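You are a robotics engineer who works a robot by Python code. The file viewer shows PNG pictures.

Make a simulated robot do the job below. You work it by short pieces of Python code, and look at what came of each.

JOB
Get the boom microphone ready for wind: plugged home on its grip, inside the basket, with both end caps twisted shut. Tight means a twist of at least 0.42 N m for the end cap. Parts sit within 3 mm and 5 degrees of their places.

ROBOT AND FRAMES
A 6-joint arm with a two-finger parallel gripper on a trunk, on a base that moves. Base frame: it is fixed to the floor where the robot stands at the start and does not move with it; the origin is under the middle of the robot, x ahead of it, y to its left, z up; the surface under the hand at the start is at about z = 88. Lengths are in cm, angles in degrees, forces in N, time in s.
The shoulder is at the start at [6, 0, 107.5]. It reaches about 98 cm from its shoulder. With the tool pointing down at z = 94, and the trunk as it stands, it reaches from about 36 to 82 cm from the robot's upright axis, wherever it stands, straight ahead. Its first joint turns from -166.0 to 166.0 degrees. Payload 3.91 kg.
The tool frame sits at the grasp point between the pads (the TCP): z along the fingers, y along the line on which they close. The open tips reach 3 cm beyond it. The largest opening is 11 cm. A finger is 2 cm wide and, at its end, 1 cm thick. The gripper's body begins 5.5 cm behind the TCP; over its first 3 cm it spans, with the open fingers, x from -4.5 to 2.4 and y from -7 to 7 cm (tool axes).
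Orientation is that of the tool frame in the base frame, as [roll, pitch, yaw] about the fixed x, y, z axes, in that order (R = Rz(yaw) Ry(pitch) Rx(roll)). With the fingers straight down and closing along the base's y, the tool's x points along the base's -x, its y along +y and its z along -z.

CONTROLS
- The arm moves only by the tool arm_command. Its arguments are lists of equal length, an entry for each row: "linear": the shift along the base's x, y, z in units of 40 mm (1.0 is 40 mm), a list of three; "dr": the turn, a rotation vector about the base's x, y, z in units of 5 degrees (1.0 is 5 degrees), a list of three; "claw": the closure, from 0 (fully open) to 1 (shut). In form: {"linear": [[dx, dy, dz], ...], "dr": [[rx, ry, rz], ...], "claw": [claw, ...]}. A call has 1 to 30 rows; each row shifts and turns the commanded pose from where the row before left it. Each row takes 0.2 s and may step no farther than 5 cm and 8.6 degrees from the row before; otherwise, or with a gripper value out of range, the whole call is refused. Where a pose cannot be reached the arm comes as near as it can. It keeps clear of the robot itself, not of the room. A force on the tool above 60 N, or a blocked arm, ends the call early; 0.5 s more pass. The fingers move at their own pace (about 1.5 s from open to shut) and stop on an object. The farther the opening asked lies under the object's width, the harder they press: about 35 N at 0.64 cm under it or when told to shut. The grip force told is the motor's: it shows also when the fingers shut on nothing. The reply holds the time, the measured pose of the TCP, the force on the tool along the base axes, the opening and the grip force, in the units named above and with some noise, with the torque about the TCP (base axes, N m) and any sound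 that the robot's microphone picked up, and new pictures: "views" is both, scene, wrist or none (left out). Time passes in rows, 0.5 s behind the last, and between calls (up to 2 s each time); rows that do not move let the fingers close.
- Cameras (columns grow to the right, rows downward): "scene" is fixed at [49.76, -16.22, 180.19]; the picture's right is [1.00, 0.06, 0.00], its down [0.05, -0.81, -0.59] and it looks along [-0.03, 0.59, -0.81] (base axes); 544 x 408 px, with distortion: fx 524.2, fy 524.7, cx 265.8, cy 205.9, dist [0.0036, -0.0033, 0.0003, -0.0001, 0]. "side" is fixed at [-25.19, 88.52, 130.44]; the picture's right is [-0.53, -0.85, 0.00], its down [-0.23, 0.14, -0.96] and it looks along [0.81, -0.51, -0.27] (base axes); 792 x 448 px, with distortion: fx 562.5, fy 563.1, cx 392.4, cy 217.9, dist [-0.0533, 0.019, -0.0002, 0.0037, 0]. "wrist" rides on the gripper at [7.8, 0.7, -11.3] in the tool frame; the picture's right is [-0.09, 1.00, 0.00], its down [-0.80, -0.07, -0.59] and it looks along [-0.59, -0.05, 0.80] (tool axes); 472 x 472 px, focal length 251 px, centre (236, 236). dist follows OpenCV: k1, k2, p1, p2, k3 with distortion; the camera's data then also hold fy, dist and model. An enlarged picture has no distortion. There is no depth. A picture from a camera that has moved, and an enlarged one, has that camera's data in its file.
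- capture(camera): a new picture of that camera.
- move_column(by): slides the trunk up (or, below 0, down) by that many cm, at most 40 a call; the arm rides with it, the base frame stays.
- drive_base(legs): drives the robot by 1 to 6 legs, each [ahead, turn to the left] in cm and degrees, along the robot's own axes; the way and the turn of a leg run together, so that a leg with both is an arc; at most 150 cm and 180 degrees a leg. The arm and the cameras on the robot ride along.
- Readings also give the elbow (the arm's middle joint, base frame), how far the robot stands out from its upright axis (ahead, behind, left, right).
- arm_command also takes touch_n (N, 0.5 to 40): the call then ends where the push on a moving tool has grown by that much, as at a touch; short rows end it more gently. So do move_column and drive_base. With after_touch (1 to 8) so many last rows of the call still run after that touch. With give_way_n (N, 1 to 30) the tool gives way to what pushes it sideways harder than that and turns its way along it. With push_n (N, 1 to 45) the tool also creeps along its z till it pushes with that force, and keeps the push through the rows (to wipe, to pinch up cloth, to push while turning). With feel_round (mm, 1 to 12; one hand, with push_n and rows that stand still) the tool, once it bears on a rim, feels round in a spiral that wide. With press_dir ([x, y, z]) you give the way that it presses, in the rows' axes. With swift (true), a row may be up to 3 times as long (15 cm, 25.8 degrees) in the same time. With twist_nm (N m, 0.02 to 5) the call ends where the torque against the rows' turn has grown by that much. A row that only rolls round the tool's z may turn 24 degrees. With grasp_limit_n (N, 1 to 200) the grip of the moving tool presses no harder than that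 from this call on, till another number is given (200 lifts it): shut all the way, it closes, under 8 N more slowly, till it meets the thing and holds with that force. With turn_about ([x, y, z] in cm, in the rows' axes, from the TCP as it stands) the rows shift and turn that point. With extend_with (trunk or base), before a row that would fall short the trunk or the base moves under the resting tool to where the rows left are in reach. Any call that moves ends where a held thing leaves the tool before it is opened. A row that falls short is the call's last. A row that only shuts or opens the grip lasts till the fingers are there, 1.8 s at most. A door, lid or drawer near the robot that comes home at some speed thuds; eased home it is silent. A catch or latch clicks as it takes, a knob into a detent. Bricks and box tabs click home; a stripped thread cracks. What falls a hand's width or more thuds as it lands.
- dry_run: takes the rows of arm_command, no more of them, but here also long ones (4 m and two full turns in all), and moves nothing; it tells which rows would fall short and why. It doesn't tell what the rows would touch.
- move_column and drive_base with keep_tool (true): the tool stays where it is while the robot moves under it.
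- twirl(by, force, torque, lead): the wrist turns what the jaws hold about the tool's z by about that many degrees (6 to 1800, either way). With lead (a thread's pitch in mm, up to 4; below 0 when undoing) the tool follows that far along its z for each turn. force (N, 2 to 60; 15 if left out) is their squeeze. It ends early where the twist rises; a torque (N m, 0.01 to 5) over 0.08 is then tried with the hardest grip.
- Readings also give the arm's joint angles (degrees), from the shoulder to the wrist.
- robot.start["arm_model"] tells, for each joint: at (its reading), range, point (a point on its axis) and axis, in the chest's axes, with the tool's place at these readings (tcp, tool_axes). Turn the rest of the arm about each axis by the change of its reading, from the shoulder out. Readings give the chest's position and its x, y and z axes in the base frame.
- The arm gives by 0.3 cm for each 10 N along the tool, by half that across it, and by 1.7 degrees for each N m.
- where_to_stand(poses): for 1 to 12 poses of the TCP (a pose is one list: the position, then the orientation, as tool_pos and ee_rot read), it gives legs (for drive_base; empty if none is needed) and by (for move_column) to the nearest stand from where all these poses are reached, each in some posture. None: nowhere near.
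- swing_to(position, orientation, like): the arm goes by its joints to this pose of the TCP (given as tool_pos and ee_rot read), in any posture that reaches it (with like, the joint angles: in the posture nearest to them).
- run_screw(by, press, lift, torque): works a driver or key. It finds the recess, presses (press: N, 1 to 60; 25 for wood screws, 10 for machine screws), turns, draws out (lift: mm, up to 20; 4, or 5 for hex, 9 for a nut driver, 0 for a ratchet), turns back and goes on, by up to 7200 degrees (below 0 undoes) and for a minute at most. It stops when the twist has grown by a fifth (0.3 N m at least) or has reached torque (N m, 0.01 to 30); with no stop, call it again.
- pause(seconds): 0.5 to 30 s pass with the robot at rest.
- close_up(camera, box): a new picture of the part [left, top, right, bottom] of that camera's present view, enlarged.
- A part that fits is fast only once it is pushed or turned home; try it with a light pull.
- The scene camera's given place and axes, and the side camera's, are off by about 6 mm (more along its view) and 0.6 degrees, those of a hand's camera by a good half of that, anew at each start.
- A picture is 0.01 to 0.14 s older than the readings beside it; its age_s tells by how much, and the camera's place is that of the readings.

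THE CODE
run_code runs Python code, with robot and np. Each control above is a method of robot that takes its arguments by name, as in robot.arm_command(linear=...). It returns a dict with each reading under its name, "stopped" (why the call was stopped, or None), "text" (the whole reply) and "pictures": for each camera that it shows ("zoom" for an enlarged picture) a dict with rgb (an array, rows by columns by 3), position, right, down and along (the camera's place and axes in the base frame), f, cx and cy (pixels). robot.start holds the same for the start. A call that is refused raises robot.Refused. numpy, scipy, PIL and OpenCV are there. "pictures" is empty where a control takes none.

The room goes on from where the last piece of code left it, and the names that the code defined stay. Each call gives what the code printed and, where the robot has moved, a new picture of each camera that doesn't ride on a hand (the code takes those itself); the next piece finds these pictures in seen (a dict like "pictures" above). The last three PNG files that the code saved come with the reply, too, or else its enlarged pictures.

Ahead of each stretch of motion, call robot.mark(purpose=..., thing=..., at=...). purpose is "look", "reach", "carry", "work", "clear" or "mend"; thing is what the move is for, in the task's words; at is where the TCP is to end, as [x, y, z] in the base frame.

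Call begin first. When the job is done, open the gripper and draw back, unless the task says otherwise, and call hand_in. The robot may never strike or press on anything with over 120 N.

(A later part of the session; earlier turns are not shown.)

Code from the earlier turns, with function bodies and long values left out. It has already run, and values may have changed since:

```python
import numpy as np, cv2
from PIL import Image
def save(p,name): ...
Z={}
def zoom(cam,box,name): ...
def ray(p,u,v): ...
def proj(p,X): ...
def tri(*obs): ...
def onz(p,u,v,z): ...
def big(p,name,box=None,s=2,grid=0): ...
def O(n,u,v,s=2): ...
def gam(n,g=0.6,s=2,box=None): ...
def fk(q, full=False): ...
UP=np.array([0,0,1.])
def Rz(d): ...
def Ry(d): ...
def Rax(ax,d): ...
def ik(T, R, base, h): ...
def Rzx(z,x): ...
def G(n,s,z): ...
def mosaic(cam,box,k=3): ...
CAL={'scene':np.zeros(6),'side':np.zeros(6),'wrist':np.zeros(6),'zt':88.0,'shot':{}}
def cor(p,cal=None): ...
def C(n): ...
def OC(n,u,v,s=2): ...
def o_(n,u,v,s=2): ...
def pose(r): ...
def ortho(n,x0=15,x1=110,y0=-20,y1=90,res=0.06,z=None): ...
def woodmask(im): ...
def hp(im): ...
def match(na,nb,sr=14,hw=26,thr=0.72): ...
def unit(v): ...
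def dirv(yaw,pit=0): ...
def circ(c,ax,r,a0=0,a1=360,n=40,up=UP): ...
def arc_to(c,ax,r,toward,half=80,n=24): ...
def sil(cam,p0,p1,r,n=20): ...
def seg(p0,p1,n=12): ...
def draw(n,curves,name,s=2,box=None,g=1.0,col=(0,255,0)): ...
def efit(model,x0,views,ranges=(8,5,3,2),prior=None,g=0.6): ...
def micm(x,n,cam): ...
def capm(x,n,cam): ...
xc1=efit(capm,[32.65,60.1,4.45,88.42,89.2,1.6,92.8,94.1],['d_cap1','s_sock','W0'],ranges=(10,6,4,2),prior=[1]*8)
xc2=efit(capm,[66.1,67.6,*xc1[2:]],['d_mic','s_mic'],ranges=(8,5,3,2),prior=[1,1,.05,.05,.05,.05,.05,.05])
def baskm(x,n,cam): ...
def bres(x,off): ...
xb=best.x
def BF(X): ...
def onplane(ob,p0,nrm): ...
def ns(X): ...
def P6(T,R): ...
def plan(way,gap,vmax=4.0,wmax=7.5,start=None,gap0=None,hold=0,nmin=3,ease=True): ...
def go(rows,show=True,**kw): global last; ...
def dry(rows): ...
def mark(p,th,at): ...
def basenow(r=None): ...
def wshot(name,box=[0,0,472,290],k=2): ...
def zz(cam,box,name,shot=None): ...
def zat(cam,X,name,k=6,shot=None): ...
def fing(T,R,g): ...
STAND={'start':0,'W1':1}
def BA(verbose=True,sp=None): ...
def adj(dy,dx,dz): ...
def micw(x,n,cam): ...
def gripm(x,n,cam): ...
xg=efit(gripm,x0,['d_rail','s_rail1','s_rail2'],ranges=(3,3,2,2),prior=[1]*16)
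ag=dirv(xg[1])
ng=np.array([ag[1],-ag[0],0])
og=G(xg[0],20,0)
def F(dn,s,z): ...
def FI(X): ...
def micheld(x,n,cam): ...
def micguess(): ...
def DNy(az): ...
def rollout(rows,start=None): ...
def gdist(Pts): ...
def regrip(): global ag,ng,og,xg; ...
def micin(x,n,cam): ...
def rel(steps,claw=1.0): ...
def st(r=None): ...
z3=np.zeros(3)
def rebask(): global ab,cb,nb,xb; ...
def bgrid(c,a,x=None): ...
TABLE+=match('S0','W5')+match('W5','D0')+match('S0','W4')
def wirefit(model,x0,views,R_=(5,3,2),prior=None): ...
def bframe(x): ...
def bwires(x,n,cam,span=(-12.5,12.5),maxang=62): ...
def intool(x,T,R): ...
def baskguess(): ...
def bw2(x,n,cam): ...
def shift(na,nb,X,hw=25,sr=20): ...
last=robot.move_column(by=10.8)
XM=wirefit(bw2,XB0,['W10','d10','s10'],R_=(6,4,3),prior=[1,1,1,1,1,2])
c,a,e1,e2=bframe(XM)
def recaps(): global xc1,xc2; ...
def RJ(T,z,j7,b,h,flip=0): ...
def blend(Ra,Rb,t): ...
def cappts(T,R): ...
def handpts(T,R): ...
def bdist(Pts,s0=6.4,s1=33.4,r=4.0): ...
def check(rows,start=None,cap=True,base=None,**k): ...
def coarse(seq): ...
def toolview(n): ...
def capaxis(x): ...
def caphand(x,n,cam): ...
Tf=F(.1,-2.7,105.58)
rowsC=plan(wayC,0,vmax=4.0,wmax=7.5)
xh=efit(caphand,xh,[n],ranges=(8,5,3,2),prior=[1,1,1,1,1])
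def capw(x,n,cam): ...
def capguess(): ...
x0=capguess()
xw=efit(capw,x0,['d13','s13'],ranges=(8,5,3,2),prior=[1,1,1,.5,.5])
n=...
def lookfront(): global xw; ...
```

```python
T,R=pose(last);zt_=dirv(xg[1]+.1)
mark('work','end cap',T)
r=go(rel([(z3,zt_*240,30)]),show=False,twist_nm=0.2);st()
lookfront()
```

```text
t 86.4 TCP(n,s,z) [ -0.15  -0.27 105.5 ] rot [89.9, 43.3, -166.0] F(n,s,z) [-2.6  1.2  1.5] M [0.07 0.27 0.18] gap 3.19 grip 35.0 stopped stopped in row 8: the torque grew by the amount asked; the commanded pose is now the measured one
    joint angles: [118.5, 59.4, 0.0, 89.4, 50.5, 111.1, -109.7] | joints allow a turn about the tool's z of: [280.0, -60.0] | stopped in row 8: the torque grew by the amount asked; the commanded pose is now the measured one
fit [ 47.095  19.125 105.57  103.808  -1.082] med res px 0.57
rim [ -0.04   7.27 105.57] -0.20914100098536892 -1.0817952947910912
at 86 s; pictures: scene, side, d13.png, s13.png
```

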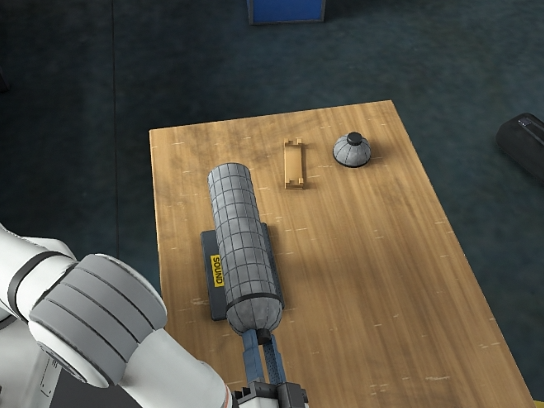

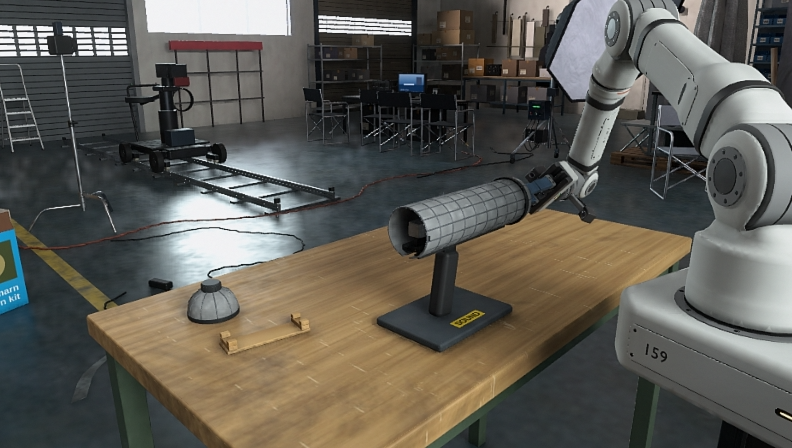

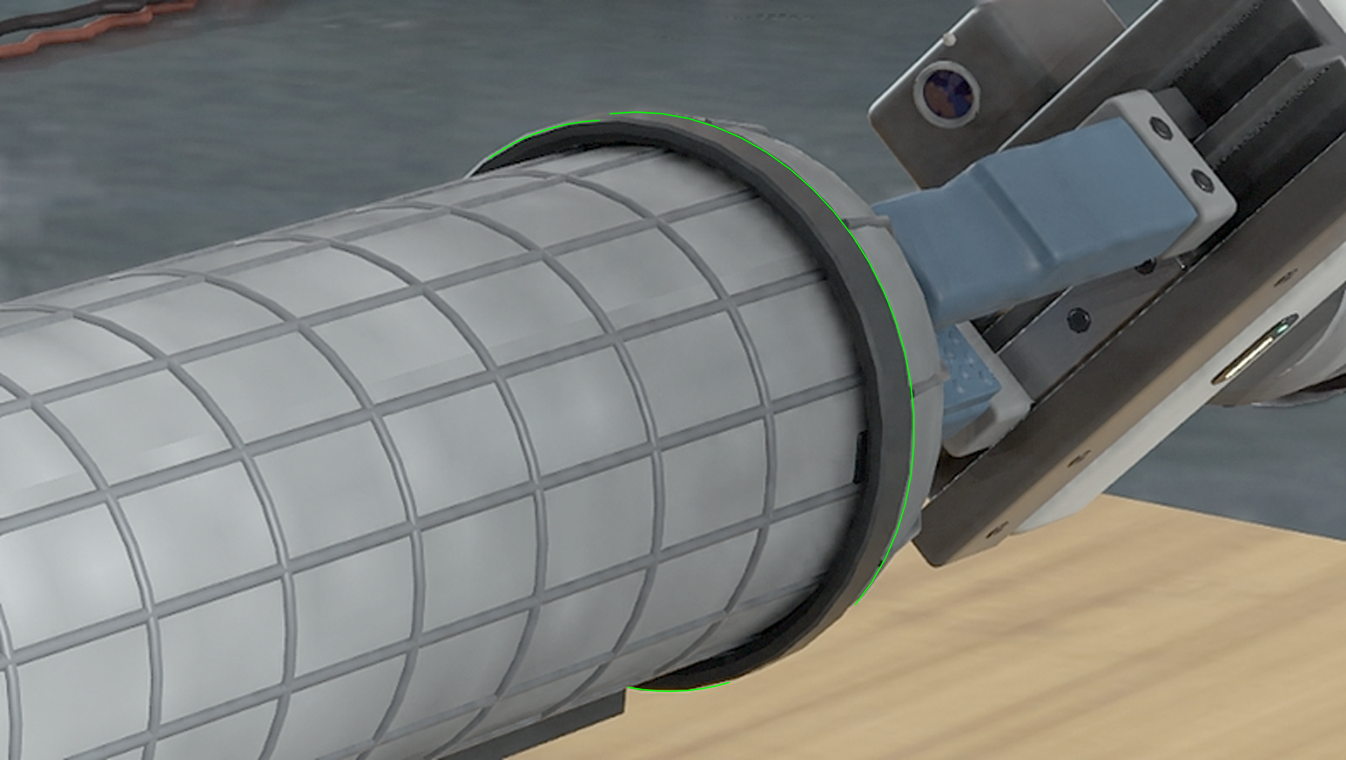

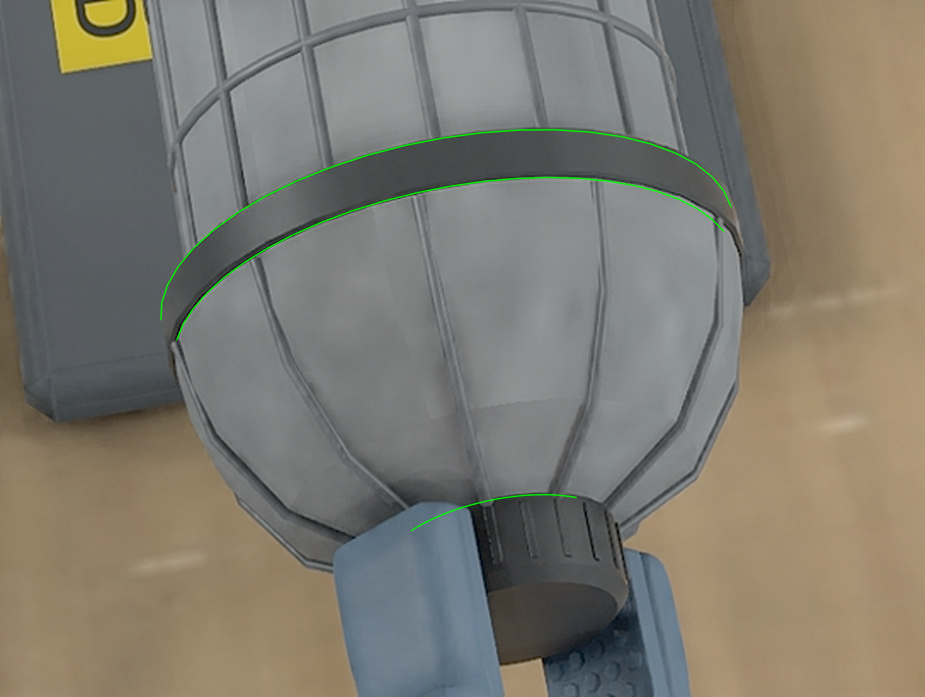

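```python
r=go(rel([(ng*.1,zt_*9,6),(z3,z3,2)]),show=False,twist_nm=0.85);st()
```

```text
t 88.8 TCP(n,s,z) [ -0.06  -0.12 105.63] rot [90.1, 34.9, -166.1] F(n,s,z) [ 0.   0.4 -0.1] M [ 0.06 -0.37  0.04] gap 3.19 grip 35.3 stopped None
    joint angles: [118.5, 59.4, 0.0, 89.4, 50.7, 110.9, -101.2] | joints allow a turn about the tool's z of: [270.0, -70.0]
at 89 s; pictures: scene, side
```

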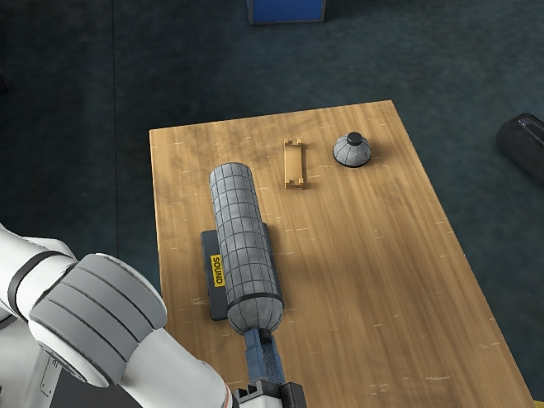

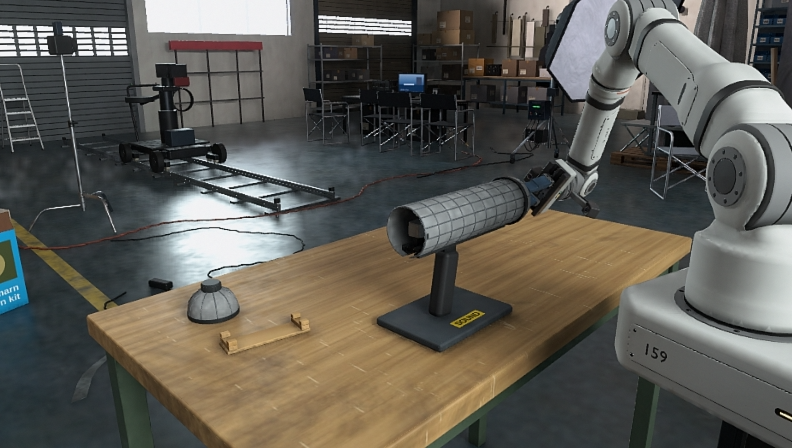

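```python
zat('scene',F(0,4,105.6),'s14a',6)
r=go(rel([(z3,zt_*4,3),(z3,z3,2)]),show=False,twist_nm=0.45);st()
zat('scene',F(0,4,105.6),'s14b',6)
Image.fromarray(np.hstack([Z['s14a']['rgb'],Z['s14b']['rgb']])).resize((1632,615),Image.BICUBIC).save('a.png')
```

```text
t 89.9 TCP(n,s,z) [ -0.05  -0.12 105.64] rot [90.2, 30.7, -166.2] F(n,s,z) [-2.4  0.8  0.6] M [ 0.07 -0.37  0.16] gap 3.19 grip 34.6 stopped None
    joint angles: [118.5, 59.4, 0.0, 89.4, 50.8, 110.9, -97.0] | joints allow a turn about the tool's z of: [270.0, -70.0]
at 90 s; pictures: scene, side, a.png
```

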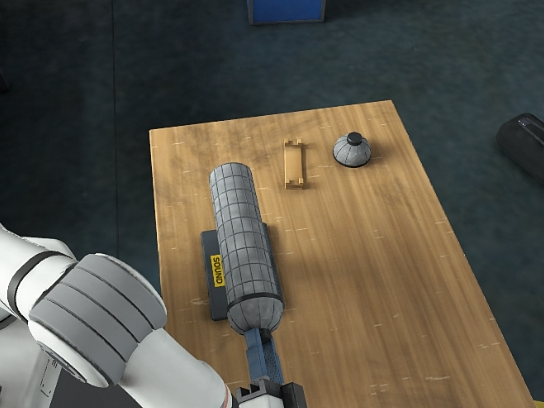

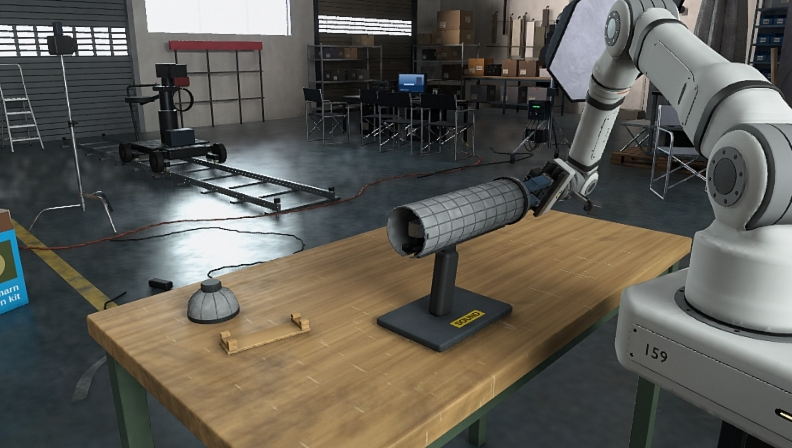

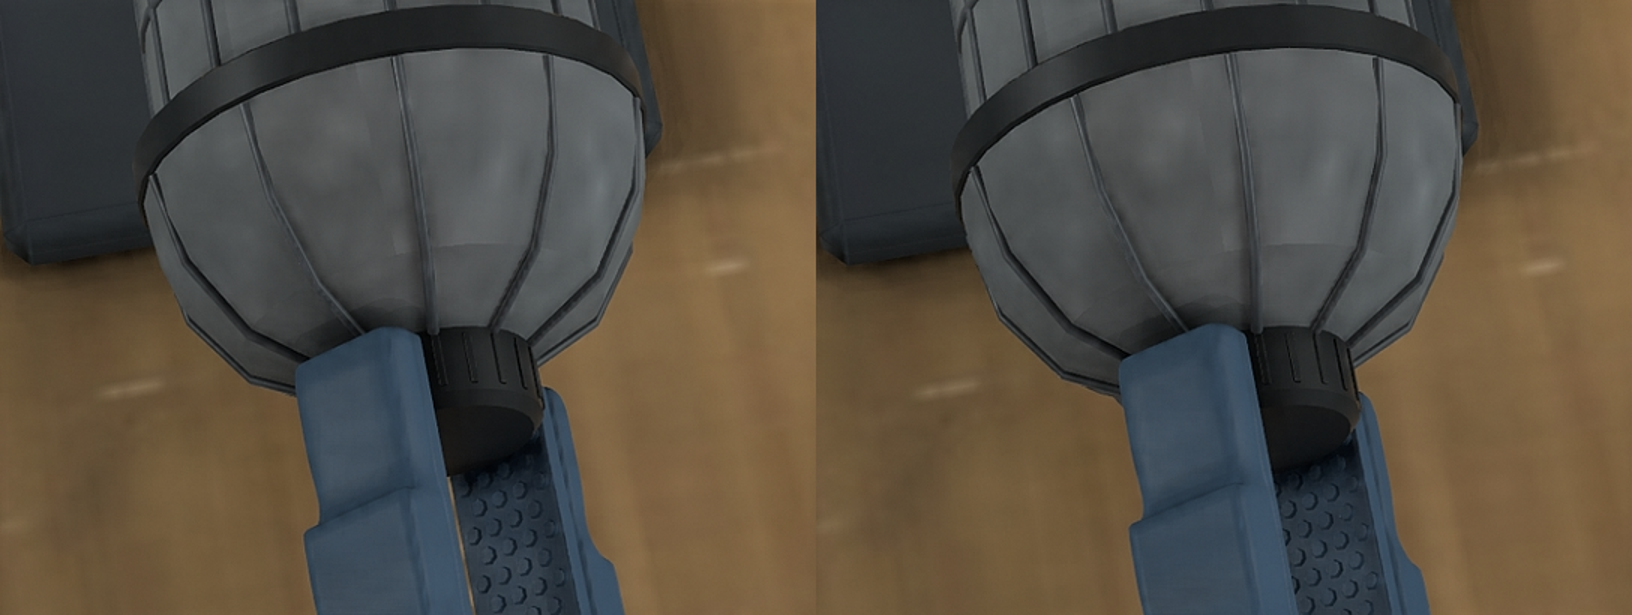

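```python
r=go(rel([(z3,zt_*12,6),(z3,z3,2)]),show=False,twist_nm=0.35);st()
zat('scene',F(0,4,105.6),'s14c',6)
Image.fromarray(np.hstack([Z['s14b']['rgb'],Z['s14c']['rgb']])).resize((1632,615),Image.BICUBIC).save('a.png')
```

```text
t 91.8 TCP(n,s,z) [ -0.03  -0.12 105.65] rot [90.1, 22.1, -166.2] F(n,s,z) [ 0.8 -0.6  0.3] M [-0.04 -0.34  0.  ] gap 3.18 grip 35.1 stopped stopped in row 5: the torque grew by the amount asked; the commanded pose is now the measured one
    joint angles: [118.5, 59.3, 0.0, 89.4, 50.8, 110.9, -88.5] | joints allow a turn about the tool's z of: [260.0, -80.0] | stopped in row 5: the torque grew by the amount asked; the commanded pose is now the measured one
at 92 s; pictures: scene, side, a.png
```

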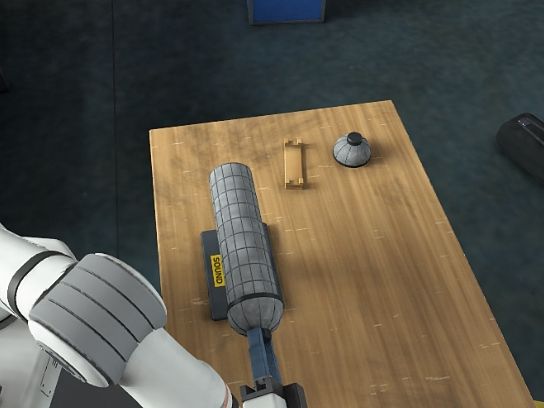

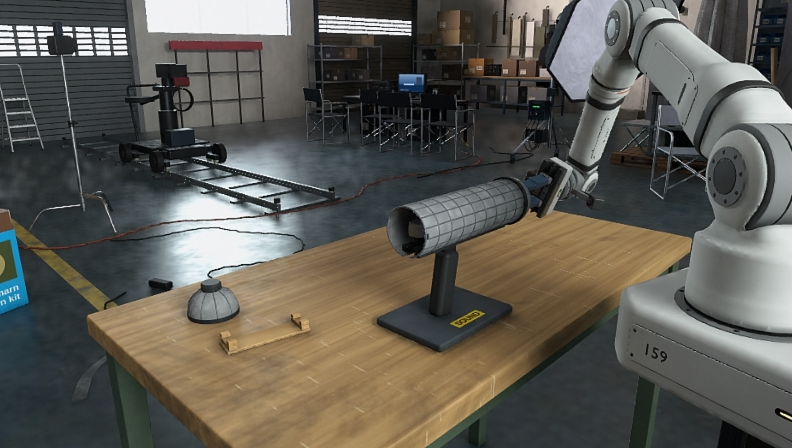

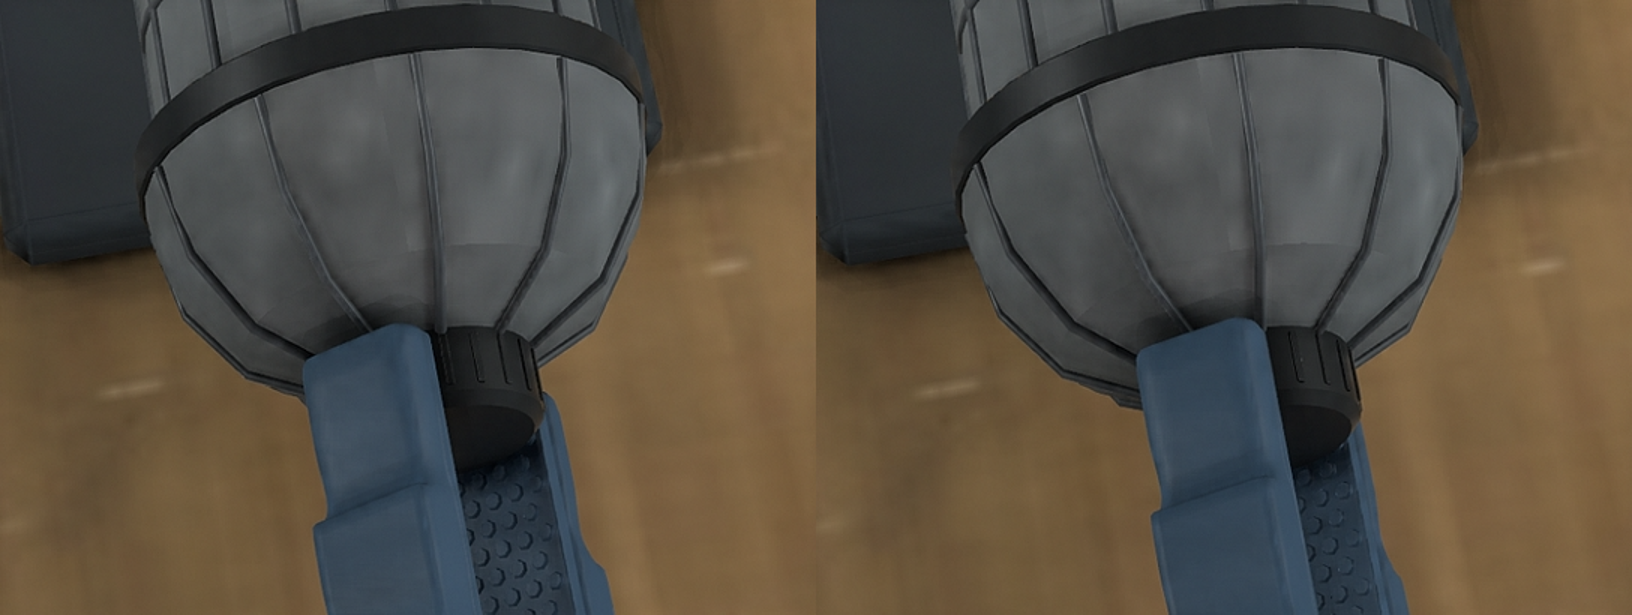

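```python
r=go(rel([(z3,zt_*3,2)]),show=False);st()
zat('scene',F(0,4,105.6),'s14d',6)
Image.fromarray(np.hstack([Z['s14c']['rgb'],Z['s14d']['rgb']])).resize((1632,615),Image.BICUBIC).save('a.png')
```

```text
t 92.4 TCP(n,s,z) [ -0.06  -0.16 105.61] rot [90.2, 20.3, -166.2] F(n,s,z) [-0.7  0.7  1.3] M [ 0.   -0.82  0.  ] gap 3.22 grip 34.9 stopped None
    joint angles: [118.5, 59.4, 0.0, 89.3, 50.7, 110.9, -86.5] | joints allow a turn about the tool's z of: [250.0, -80.0]
at 92 s; pictures: scene, side, a.png
```

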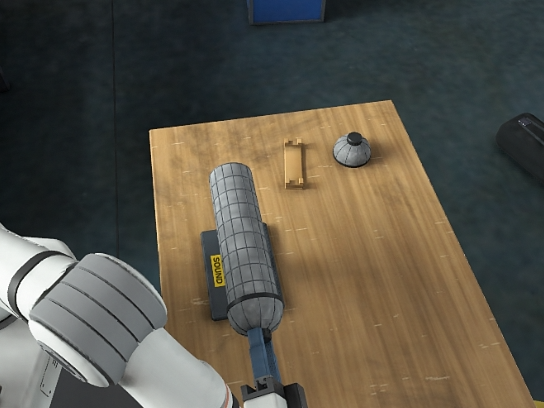

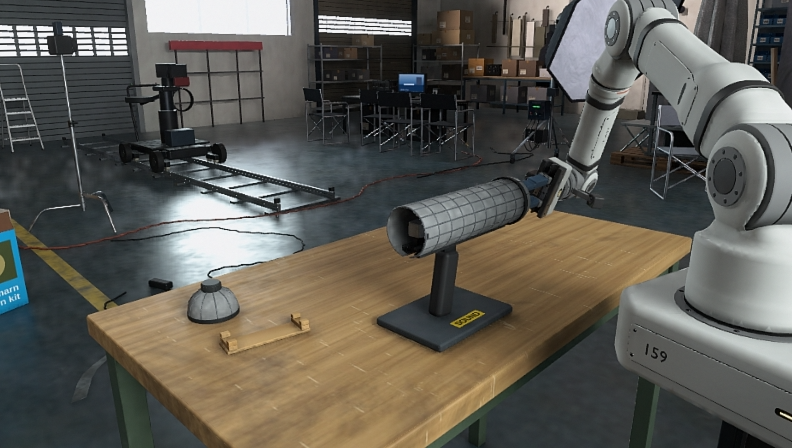

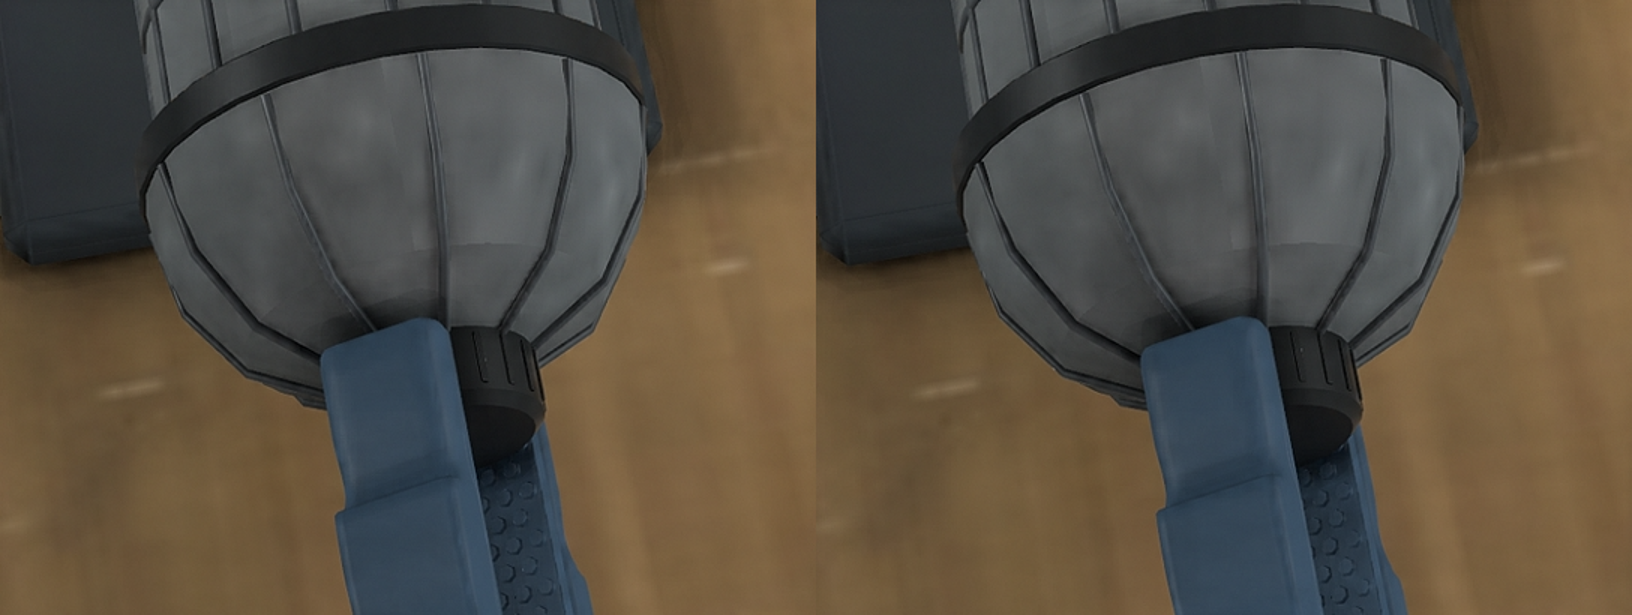

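```python
T,R=pose(last)
Rv=Rax(ng,-90)@R;print(Rv.round(2));az=np.degrees(np.arctan2(Rv[1,0],Rv[0,0]));print(az);Rv=DNy(az)
Tup=F(13,12,115)
rows=plan([(T-ag*2.6+UP*.1,R),(F(2,-3.2,109.5),blend(R,Rv,.12)),(F(8,1,114.5),blend(R,Rv,.5)),(Tup,Rv)],6.5,vmax=3.6)
check(rows,cap=False,s0=1.5,s1=33.5,r=4.4)
for T_,R_ in rollout(rows)[:8]:
    tips=T_+np.array([(x,y,3) for x in(-1,1) for y in(-4.3,-3.2,3.2,4.3)])@R_.T;print('tip s max',np.round(((tips-og)@ag+20).max(),2))
dry(rows);
```

```text
[[-0.83 -0.56  0.  ]
 [-0.56  0.83 -0.  ]
 [ 0.   -0.   -1.  ]]
-145.94075188665573
[ -0.17  -1.33 105.62] cap  hand 0.0 [119.  60.   0.  88.  50. 112. -86.]
[  0.23  -2.83 105.99] cap  hand 1.2 [120.  60.   0.  85.  49. 112. -85.]
[  1.68  -3.14 108.97] cap  hand 1.9 [119.  55.   0.  85.  48. 109. -81.]
[  2.99  -3.15 110.71] cap  hand 2.8 [118.  51.   0.  84.  46. 105. -78.]
[  4.4   -2.53 112.16] cap  hand 2.9 [116.  48.   0.  84.  44. 100. -75.]
[  5.8   -1.47 113.34] cap  hand 3.3 [114.  44.   0.  84.  42.  95. -73.]
[  7.08  -0.17 114.16] cap  hand 4.2 [111.  41.   0.  85.  39.  90. -70.]
[  8.1    1.15 114.52] cap  hand 5.1 [108.  38.   0.  86.  36.  84. -66.]
[  9.     2.54 114.66] cap  hand 5.9 [105.  36.   0.  88.  32.  79. -63.]
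[  9.91   4.09 114.78] cap  hand 6.8 [101.  34.   0.  89.  27.  73. -58.]
[ 10.79   5.82 114.88] cap  hand 7.1 [ 97.  32.   0.  90.  22.  68. -52.]
[ 11.62   7.72 114.94] cap  hand 7.5 [ 93.  30.   0.  91.  16.  64. -46.]
[ 12.37   9.78 114.99] cap  hand 7.9 [ 88.  29.   0.  92.   8.  61. -37.]
[ 12.8   11.24 115.  ] cap  hand 8.1 [ 85.  29.   0.  92.   3.  59. -31.]
[ 13.  12. 115.] cap  hand 8.2 [ 83.  29.   0.  93.  -0.  59. -28.]
tip s max 1.69
tip s max 0.33
tip s max 0.52
tip s max 0.97
tip s max 1.98
tip s max 3.37
tip s max 4.9
tip s max 6.38
15 every row is in reach
at 92 s; pictures: scene, side
```

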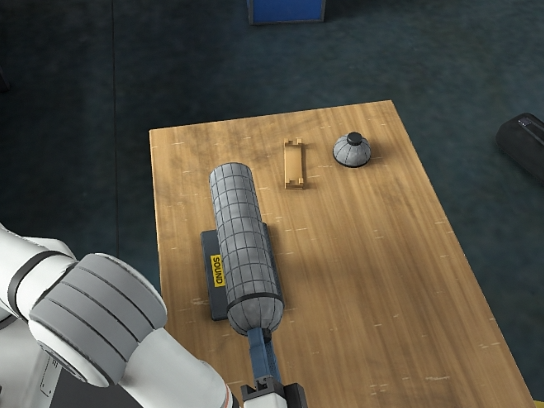

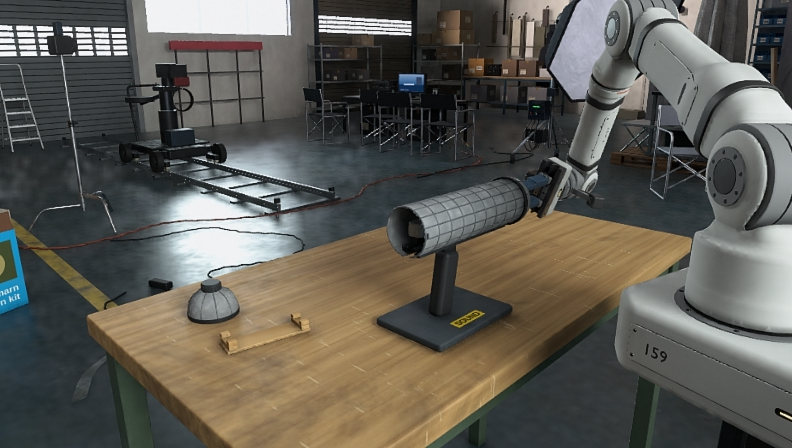

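```python
mark('clear','end cap',Tup)
r=go(dict(linear=[[0,0,0]],dr=[[0,0,0]],claw=[1-6.0/11]),show=False);st()
T,R=pose(last)
rows=plan([(T-ag*2.6+UP*.1,R),(F(2,-3.2,109.5),blend(R,Rv,.12)),(F(8,1,114.5),blend(R,Rv,.5)),(Tup,Rv)],6.0,vmax=3.6)
r=go(rows,show=False);st()
if not r['stopped']:
    Tc2=np.r_[xc2[:2],95.68]
    mark('reach','second end cap',Tc2)
    last=robot.drive_base(legs=[[15.5,15.0]]);print(last['text']);st()
    b,h=basenow();print(b,ns(np.r_[b[:2],0]))
zat('side',F(0,18,104.5),'d15',3.2);zat('scene',F(0,16,105.6),'s15',2.4)
big(Z['d15'],'d15',s=2);big(Z['s15'],'s15',s=2)
```

```text
t 93.1 TCP(n,s,z) [ -0.07  -0.18 105.58] rot [89.9, 19.3, -166.2] F(n,s,z) [ 0.  -0.1 -0.2] M [-0.   -0.01  0.01] gap 6.02 grip 0.2 stopped None
    joint angles: [118.5, 59.5, 0.0, 89.3, 50.8, 111.1, -85.6] | joints allow a turn about the tool's z of: [250.0, -80.0]
t 96.6 TCP(n,s,z) [ 13.05  12.01 115.1 ] rot [-179.8, 0.1, -145.9] F(n,s,z) [0.3 0.5 0. ] M [ 0.02 -0.   -0.05] gap 6.02 grip 0.0 stopped None
    joint angles: [82.9, 28.5, 0.0, 92.7, -0.3, 58.5, -28.1] | joints allow a turn about the tool's z of: [200.0, -140.0]
t: 98.5
tool_pos: [52.7, 56.98, 115.03]
ee_rot: [-179.6, 0.0, -130.6]
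wrist_force: [-0.3, -0.8, 0.1]
moment: [0.0, 0.02, 0.02]
finger_gap: 6.02
gripper_force: 0.1
joint angles: [82.9, 28.6, 0.0, 92.7, -0.2, 58.5, -28.2]
elbow: [20.74, 44.93, 151.49]
trunk travel left (down, up): [-60.6, 0.4]
robot x, y, heading: [1.38, 31.1, 103.9]
stands out: [26.0, 26.0, 27.2, 60.9]
chest position: [1.7, 31.07, 118.17]
chest axes: [[-0.2403, 0.9707, -0.0004], [-0.9707, -0.2403, 0.0004], [0.0002, 0.0005, 1.0]]
t 98.5 TCP(n,s,z) [ 14.41  42.7  115.03] rot [-179.6, 0.0, -130.6] F(n,s,z) [-0.5 -0.7  0.1] M [0.   0.02 0.02] gap 6.02 grip 0.1 stopped None
    joint angles: [82.9, 28.6, 0.0, 92.7, -0.2, 58.5, -28.2]
(1.7, 31.07, np.float64(103.90422897830467)) [ 9.11 29.75  0.  ]
at 98 s; pictures: scene, side, d15.png, s15.png
```

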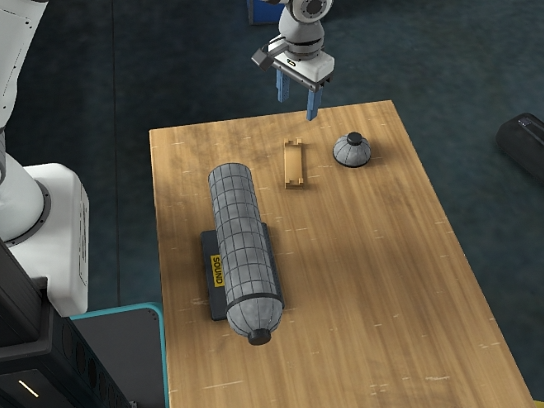

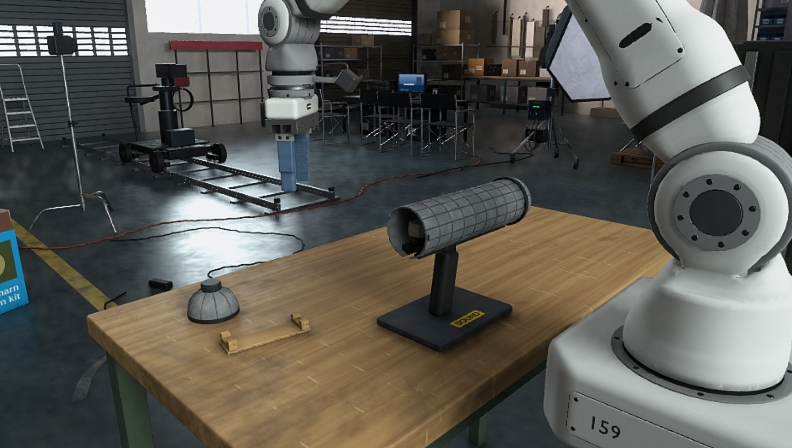

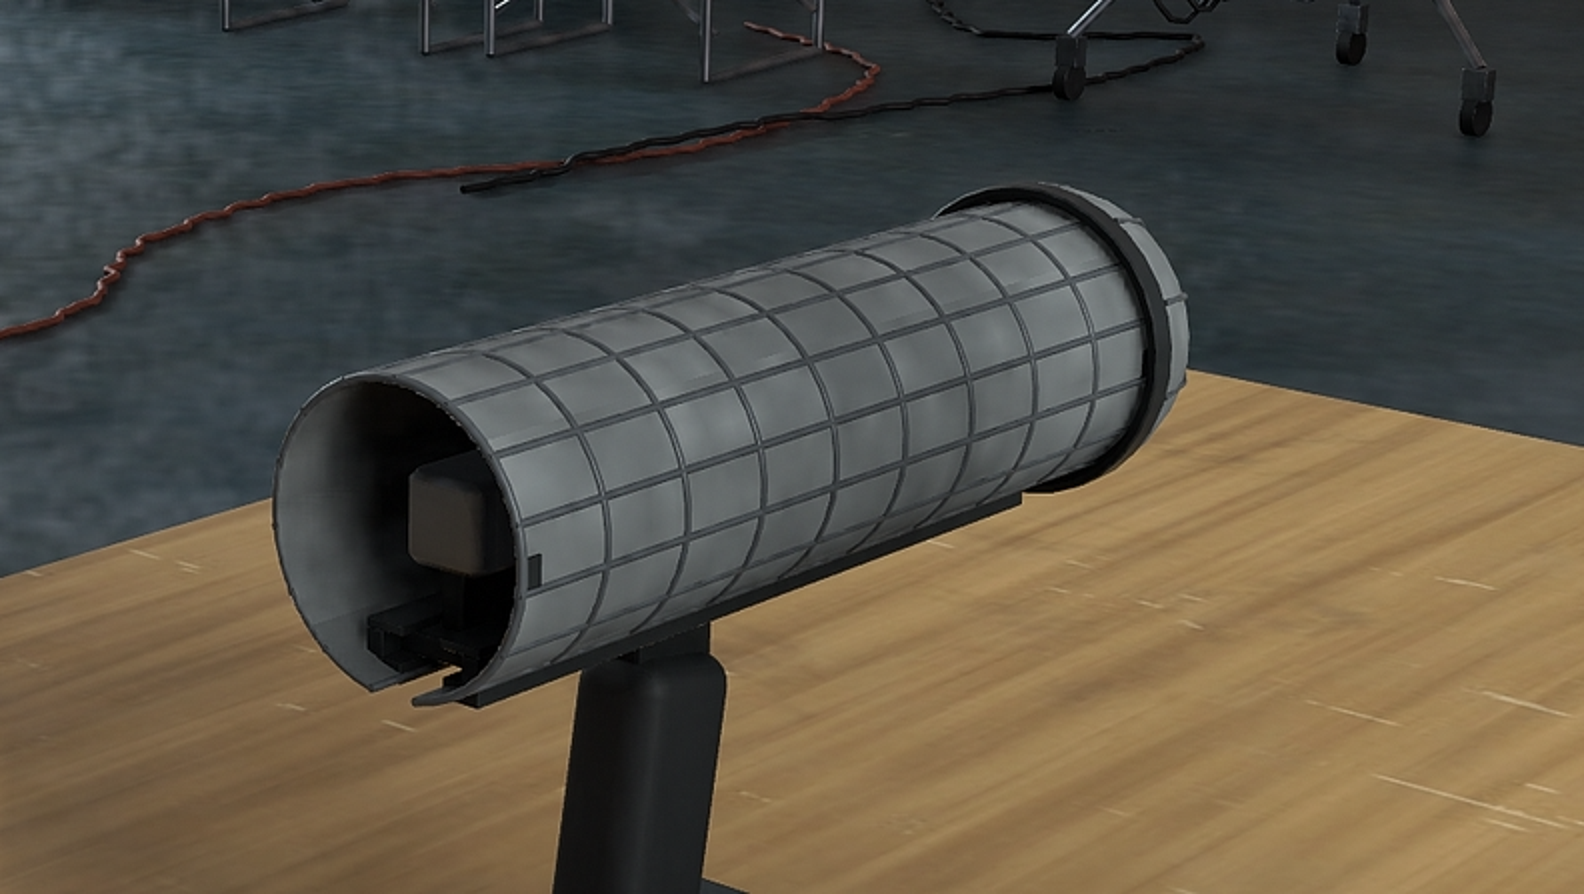

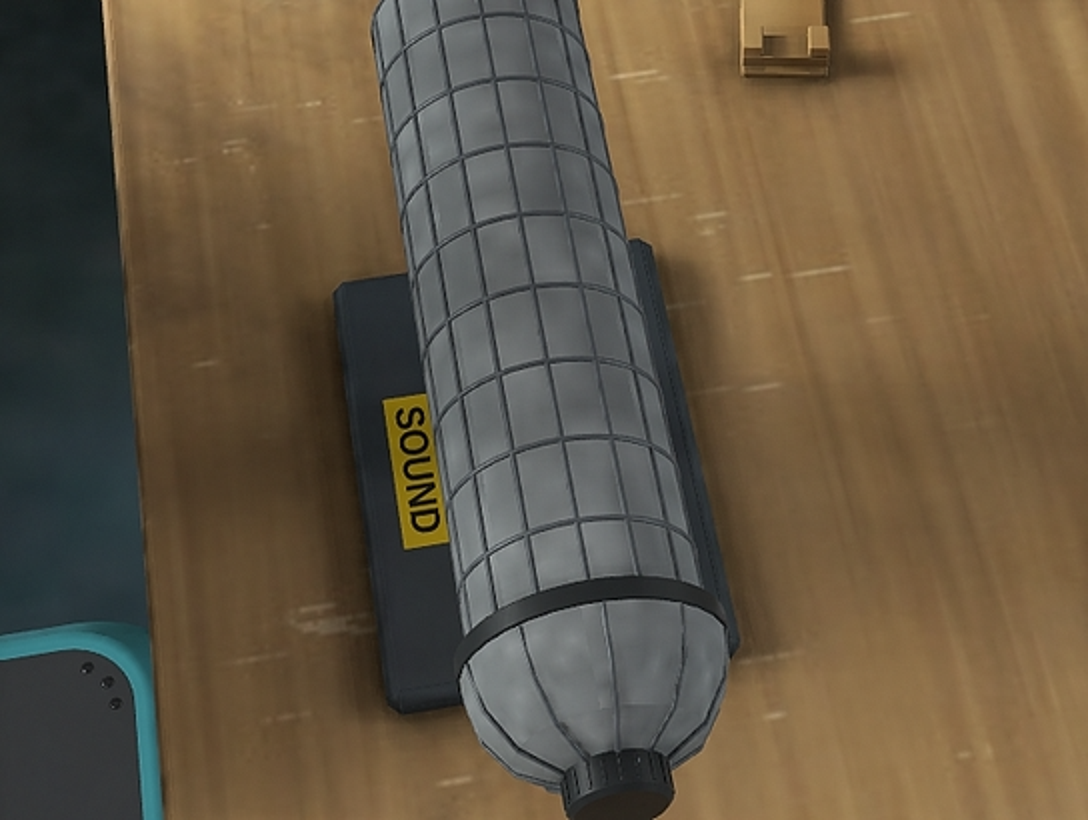

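```python
wshot('W15');STAND['W15']=2
TABLE+=match('S0','W15')+match('W15','D0')
P=BA(verbose=False);print(CAL['stand'],CAL['raw']['W15'].round(3),CAL['zt'])
recaps()
b,h=basenow();Tc2=np.r_[xc2[:2],95.68];Rc2=DNy(222)
print(ik(Tc2,Rc2,b,h),ik(Tc2+UP*6,Rc2,b,h))
rows=plan([(Tc2+UP*9-dirv(40)*2.5,DNy(223)),(Tc2+UP*5.5,Rc2)],6.0,vmax=3.6);d=dry(rows)
if 'every row' in d['text']:
    r=go(rows,show=False);st()
    wshot('W16');STAND['W16']=2
    TABLE+=match('S0','W16')+match('W16','D0')
    P=BA(verbose=False);print(CAL['stand'],CAL['raw']['W15'].round(3),CAL['raw']['W16'].round(3),CAL['zt']);recaps()
    draw('W16',capm(xc2,'',C('W16'))+[circ(np.r_[xc2[:2],xc2[7]],UP,xc2[5]-.22)],'W16',s=1.5);
```

```text
S0 W15 57
W15 D0 48
{0: array([ 0.09567949, -0.07351201, -0.07938431]), 2: array([ 0.07111579,  0.11427607, -0.00639734])} [ 0.     0.    -0.058 -0.048 -0.005  0.   ] 88.06046413107534
fit [32.941 60.36   4.433 88.11  88.845  1.732 92.594 93.818] med res px 0.26
fit [66.58  67.74   4.425 88.096 88.831  1.723 92.602 93.849] med res px 0.24
(array([ 78.96179599,  67.94115546,   0.        ,  49.19007418,
         0.        ,  62.86877036, -17.05756701]), array([  78.96179599,   67.94115546,    0.        ,   49.19007418,
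       -180.        ,  -62.86877036,  162.94243299]), np.float64(73.17109797068613)) (array([ 78.96179599,  63.4262214 ,   0.        ,  48.81070673,
         0.        ,  67.76307188, -17.05756701]), array([  78.96179599,   63.4262214 ,    0.        ,   48.81070673,
       -180.        ,  -67.76307188,  162.94243299]), np.float64(73.25387073892921))
9 every row is in reach
t 100.7 TCP(n,s,z) [ 30.3   49.57 101.24] rot [179.8, -0.2, -137.7] F(n,s,z) [-0.9  0.3  0.2] M [-0.01 -0.02  0.01] gap 6.02 grip 0.1 stopped None
    joint angles: [79.1, 63.8, 0.0, 48.8, 0.1, 67.6, -17.4] | joints allow a turn about the tool's z of: [190.0, -150.0]
S0 W16 16
W16 D0 11
{0: array([ 0.08244277, -0.09065182, -0.08583674]), 2: array([ 0.04863373,  0.04603342, -0.01732392])} [ 0.007  0.043 -0.059  0.001 -0.013  0.007] [-0.007 -0.043 -0.02  -0.126 -0.001  0.028] 88.05843252602457
fit [32.933 60.359  4.434 88.109 88.843  1.733 92.594 93.817] med res px 0.26
fit [66.579 67.749  4.426 88.093 88.828  1.724 92.6   93.848] med res px 0.24
at 101 s; pictures: scene, side, W16.png
```

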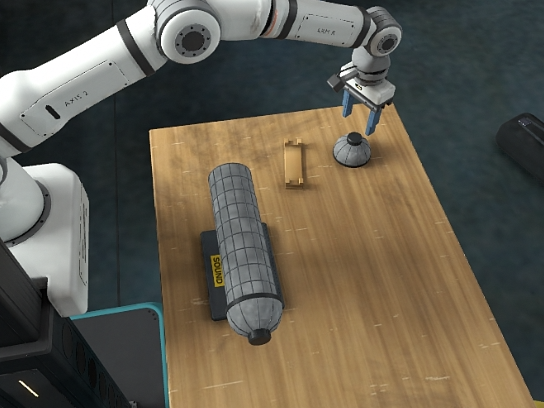

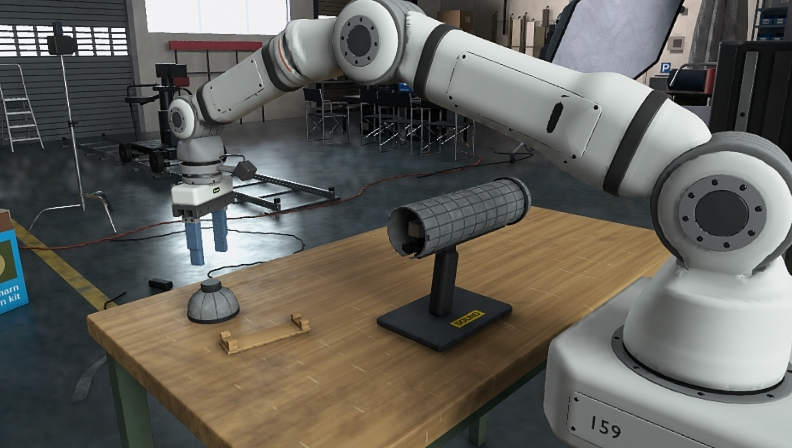

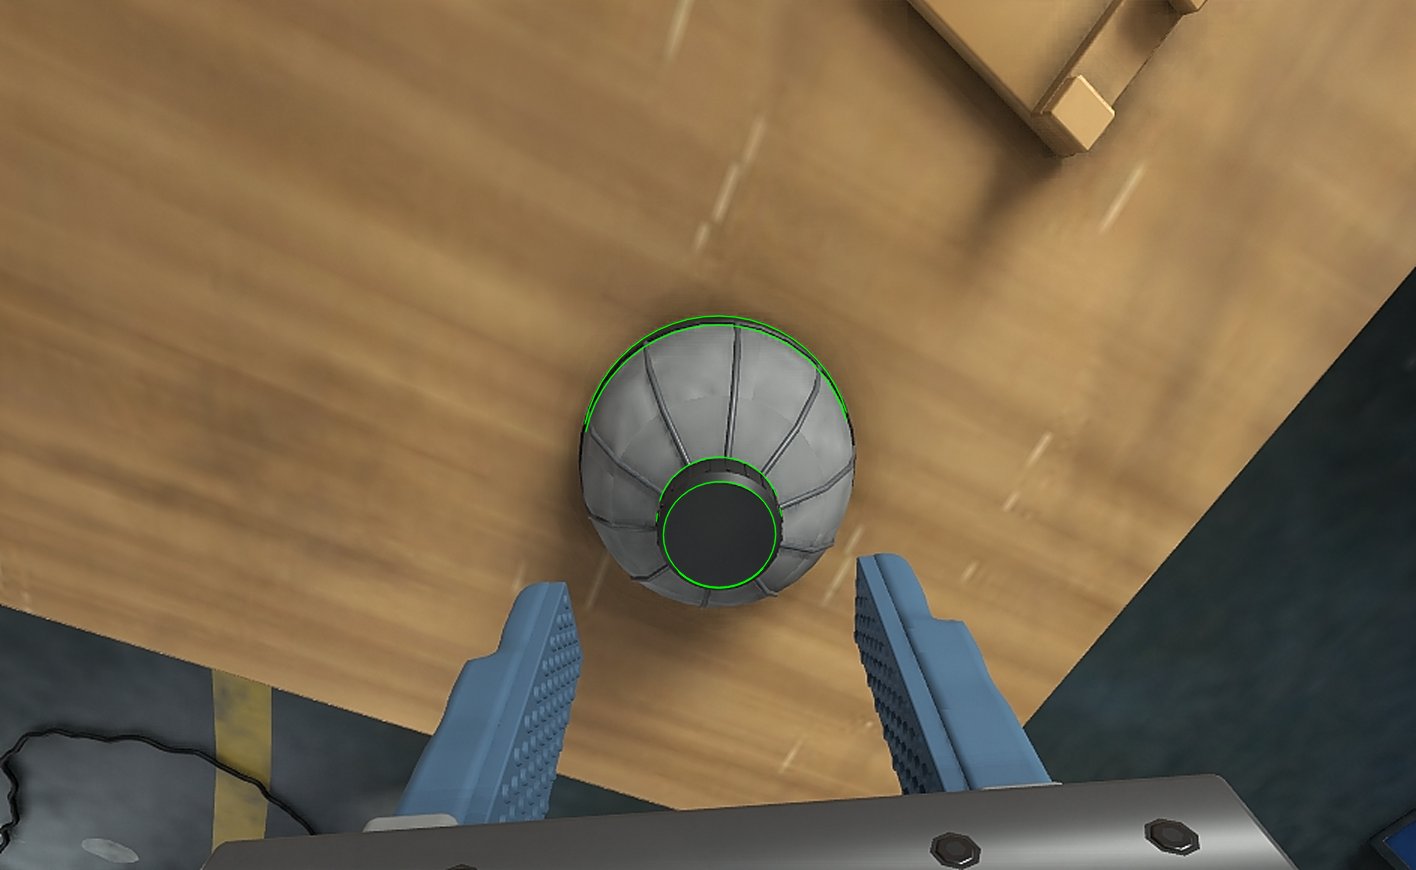

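```python
T,R=pose(last);n=toolview('W16');Tc2=np.r_[xc2[:2],95.6]
cz=R.T@(-UP);x0=np.r_[R.T@(np.r_[xc2[:2],xc2[3]]-T),np.degrees(cz[:2])]
xt=efit(caphand,x0,[n],ranges=(8,5,3,2),prior=[1,1,.1,.1,.1]);print(x0.round(2))
cw=T+R@xt[:3];print('cap by hand camera',cw.round(2))
tgt=np.r_[cw[:2],cw[2]+7.52]
r=go(plan([(tgt,Rc2)],4.8,gap0=6,vmax=1.8),show=False);st()
wshot('W17',box=[100,60,380,300],k=3);n=toolview('W17');xh2=efit(caphand,[0,0,7.5,0,0],[n],ranges=(10,6,3,2),prior=[1,1,1,.2,.2])
if abs(xh2[0])<.15 and abs(xh2[1])<.3 and abs(xh2[2]-7.5)<.2:
    r=go(dict(linear=[[0,0,0]],dr=[[0,0,0]],claw=[1.0]),show=False);st()
    wshot('W17',box=[100,60,380,300],k=3);n=toolview('W17');xh2=efit(caphand,[0,0,7.5,0,0],[n],ranges=(10,6,3,2),prior=[1,1,1,.3,.3])
draw(n,caphand(xh2,n,C(n)),'a',s=1.3);
```

```text
fit [-0.218  0.225 12.851 -0.188 -0.201] med res px 0.35
[-0.32  0.14 13.15 -0.2  -0.2 ]
cap by hand camera [66.45 67.75 88.39]
t 102.2 TCP(n,s,z) [30.44 50.04 95.73] rot [-179.8, 0.2, -138.3] F(n,s,z) [-0.2 -0.  -0.1] M [ 0.01  0.02 -0.01] gap 4.74 grip 0.1 stopped None
    joint angles: [78.7, 67.8, 0.0, 49.2, -0.1, 62.8, -16.5] | joints allow a turn about the tool's z of: [180.0, -150.0]
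fit [ 0.077 -0.052  7.604  0.391  0.057] med res px 0.45
t 103.2 TCP(n,s,z) [30.37 49.87 95.78] rot [-179.8, 0.2, -138.2] F(n,s,z) [0.1 0.3 0.5] M [ 0.   -0.03  0.  ] gap 3.23 grip 35.1 stopped None
    joint angles: [78.8, 67.8, 0.0, 49.3, -0.1, 62.7, -16.6] | joints allow a turn about the tool's z of: [180.0, -150.0]
fit [0.084 0.089 7.589 0.361 0.006] med res px 0.47
at 103 s; pictures: scene, side, a.png
```

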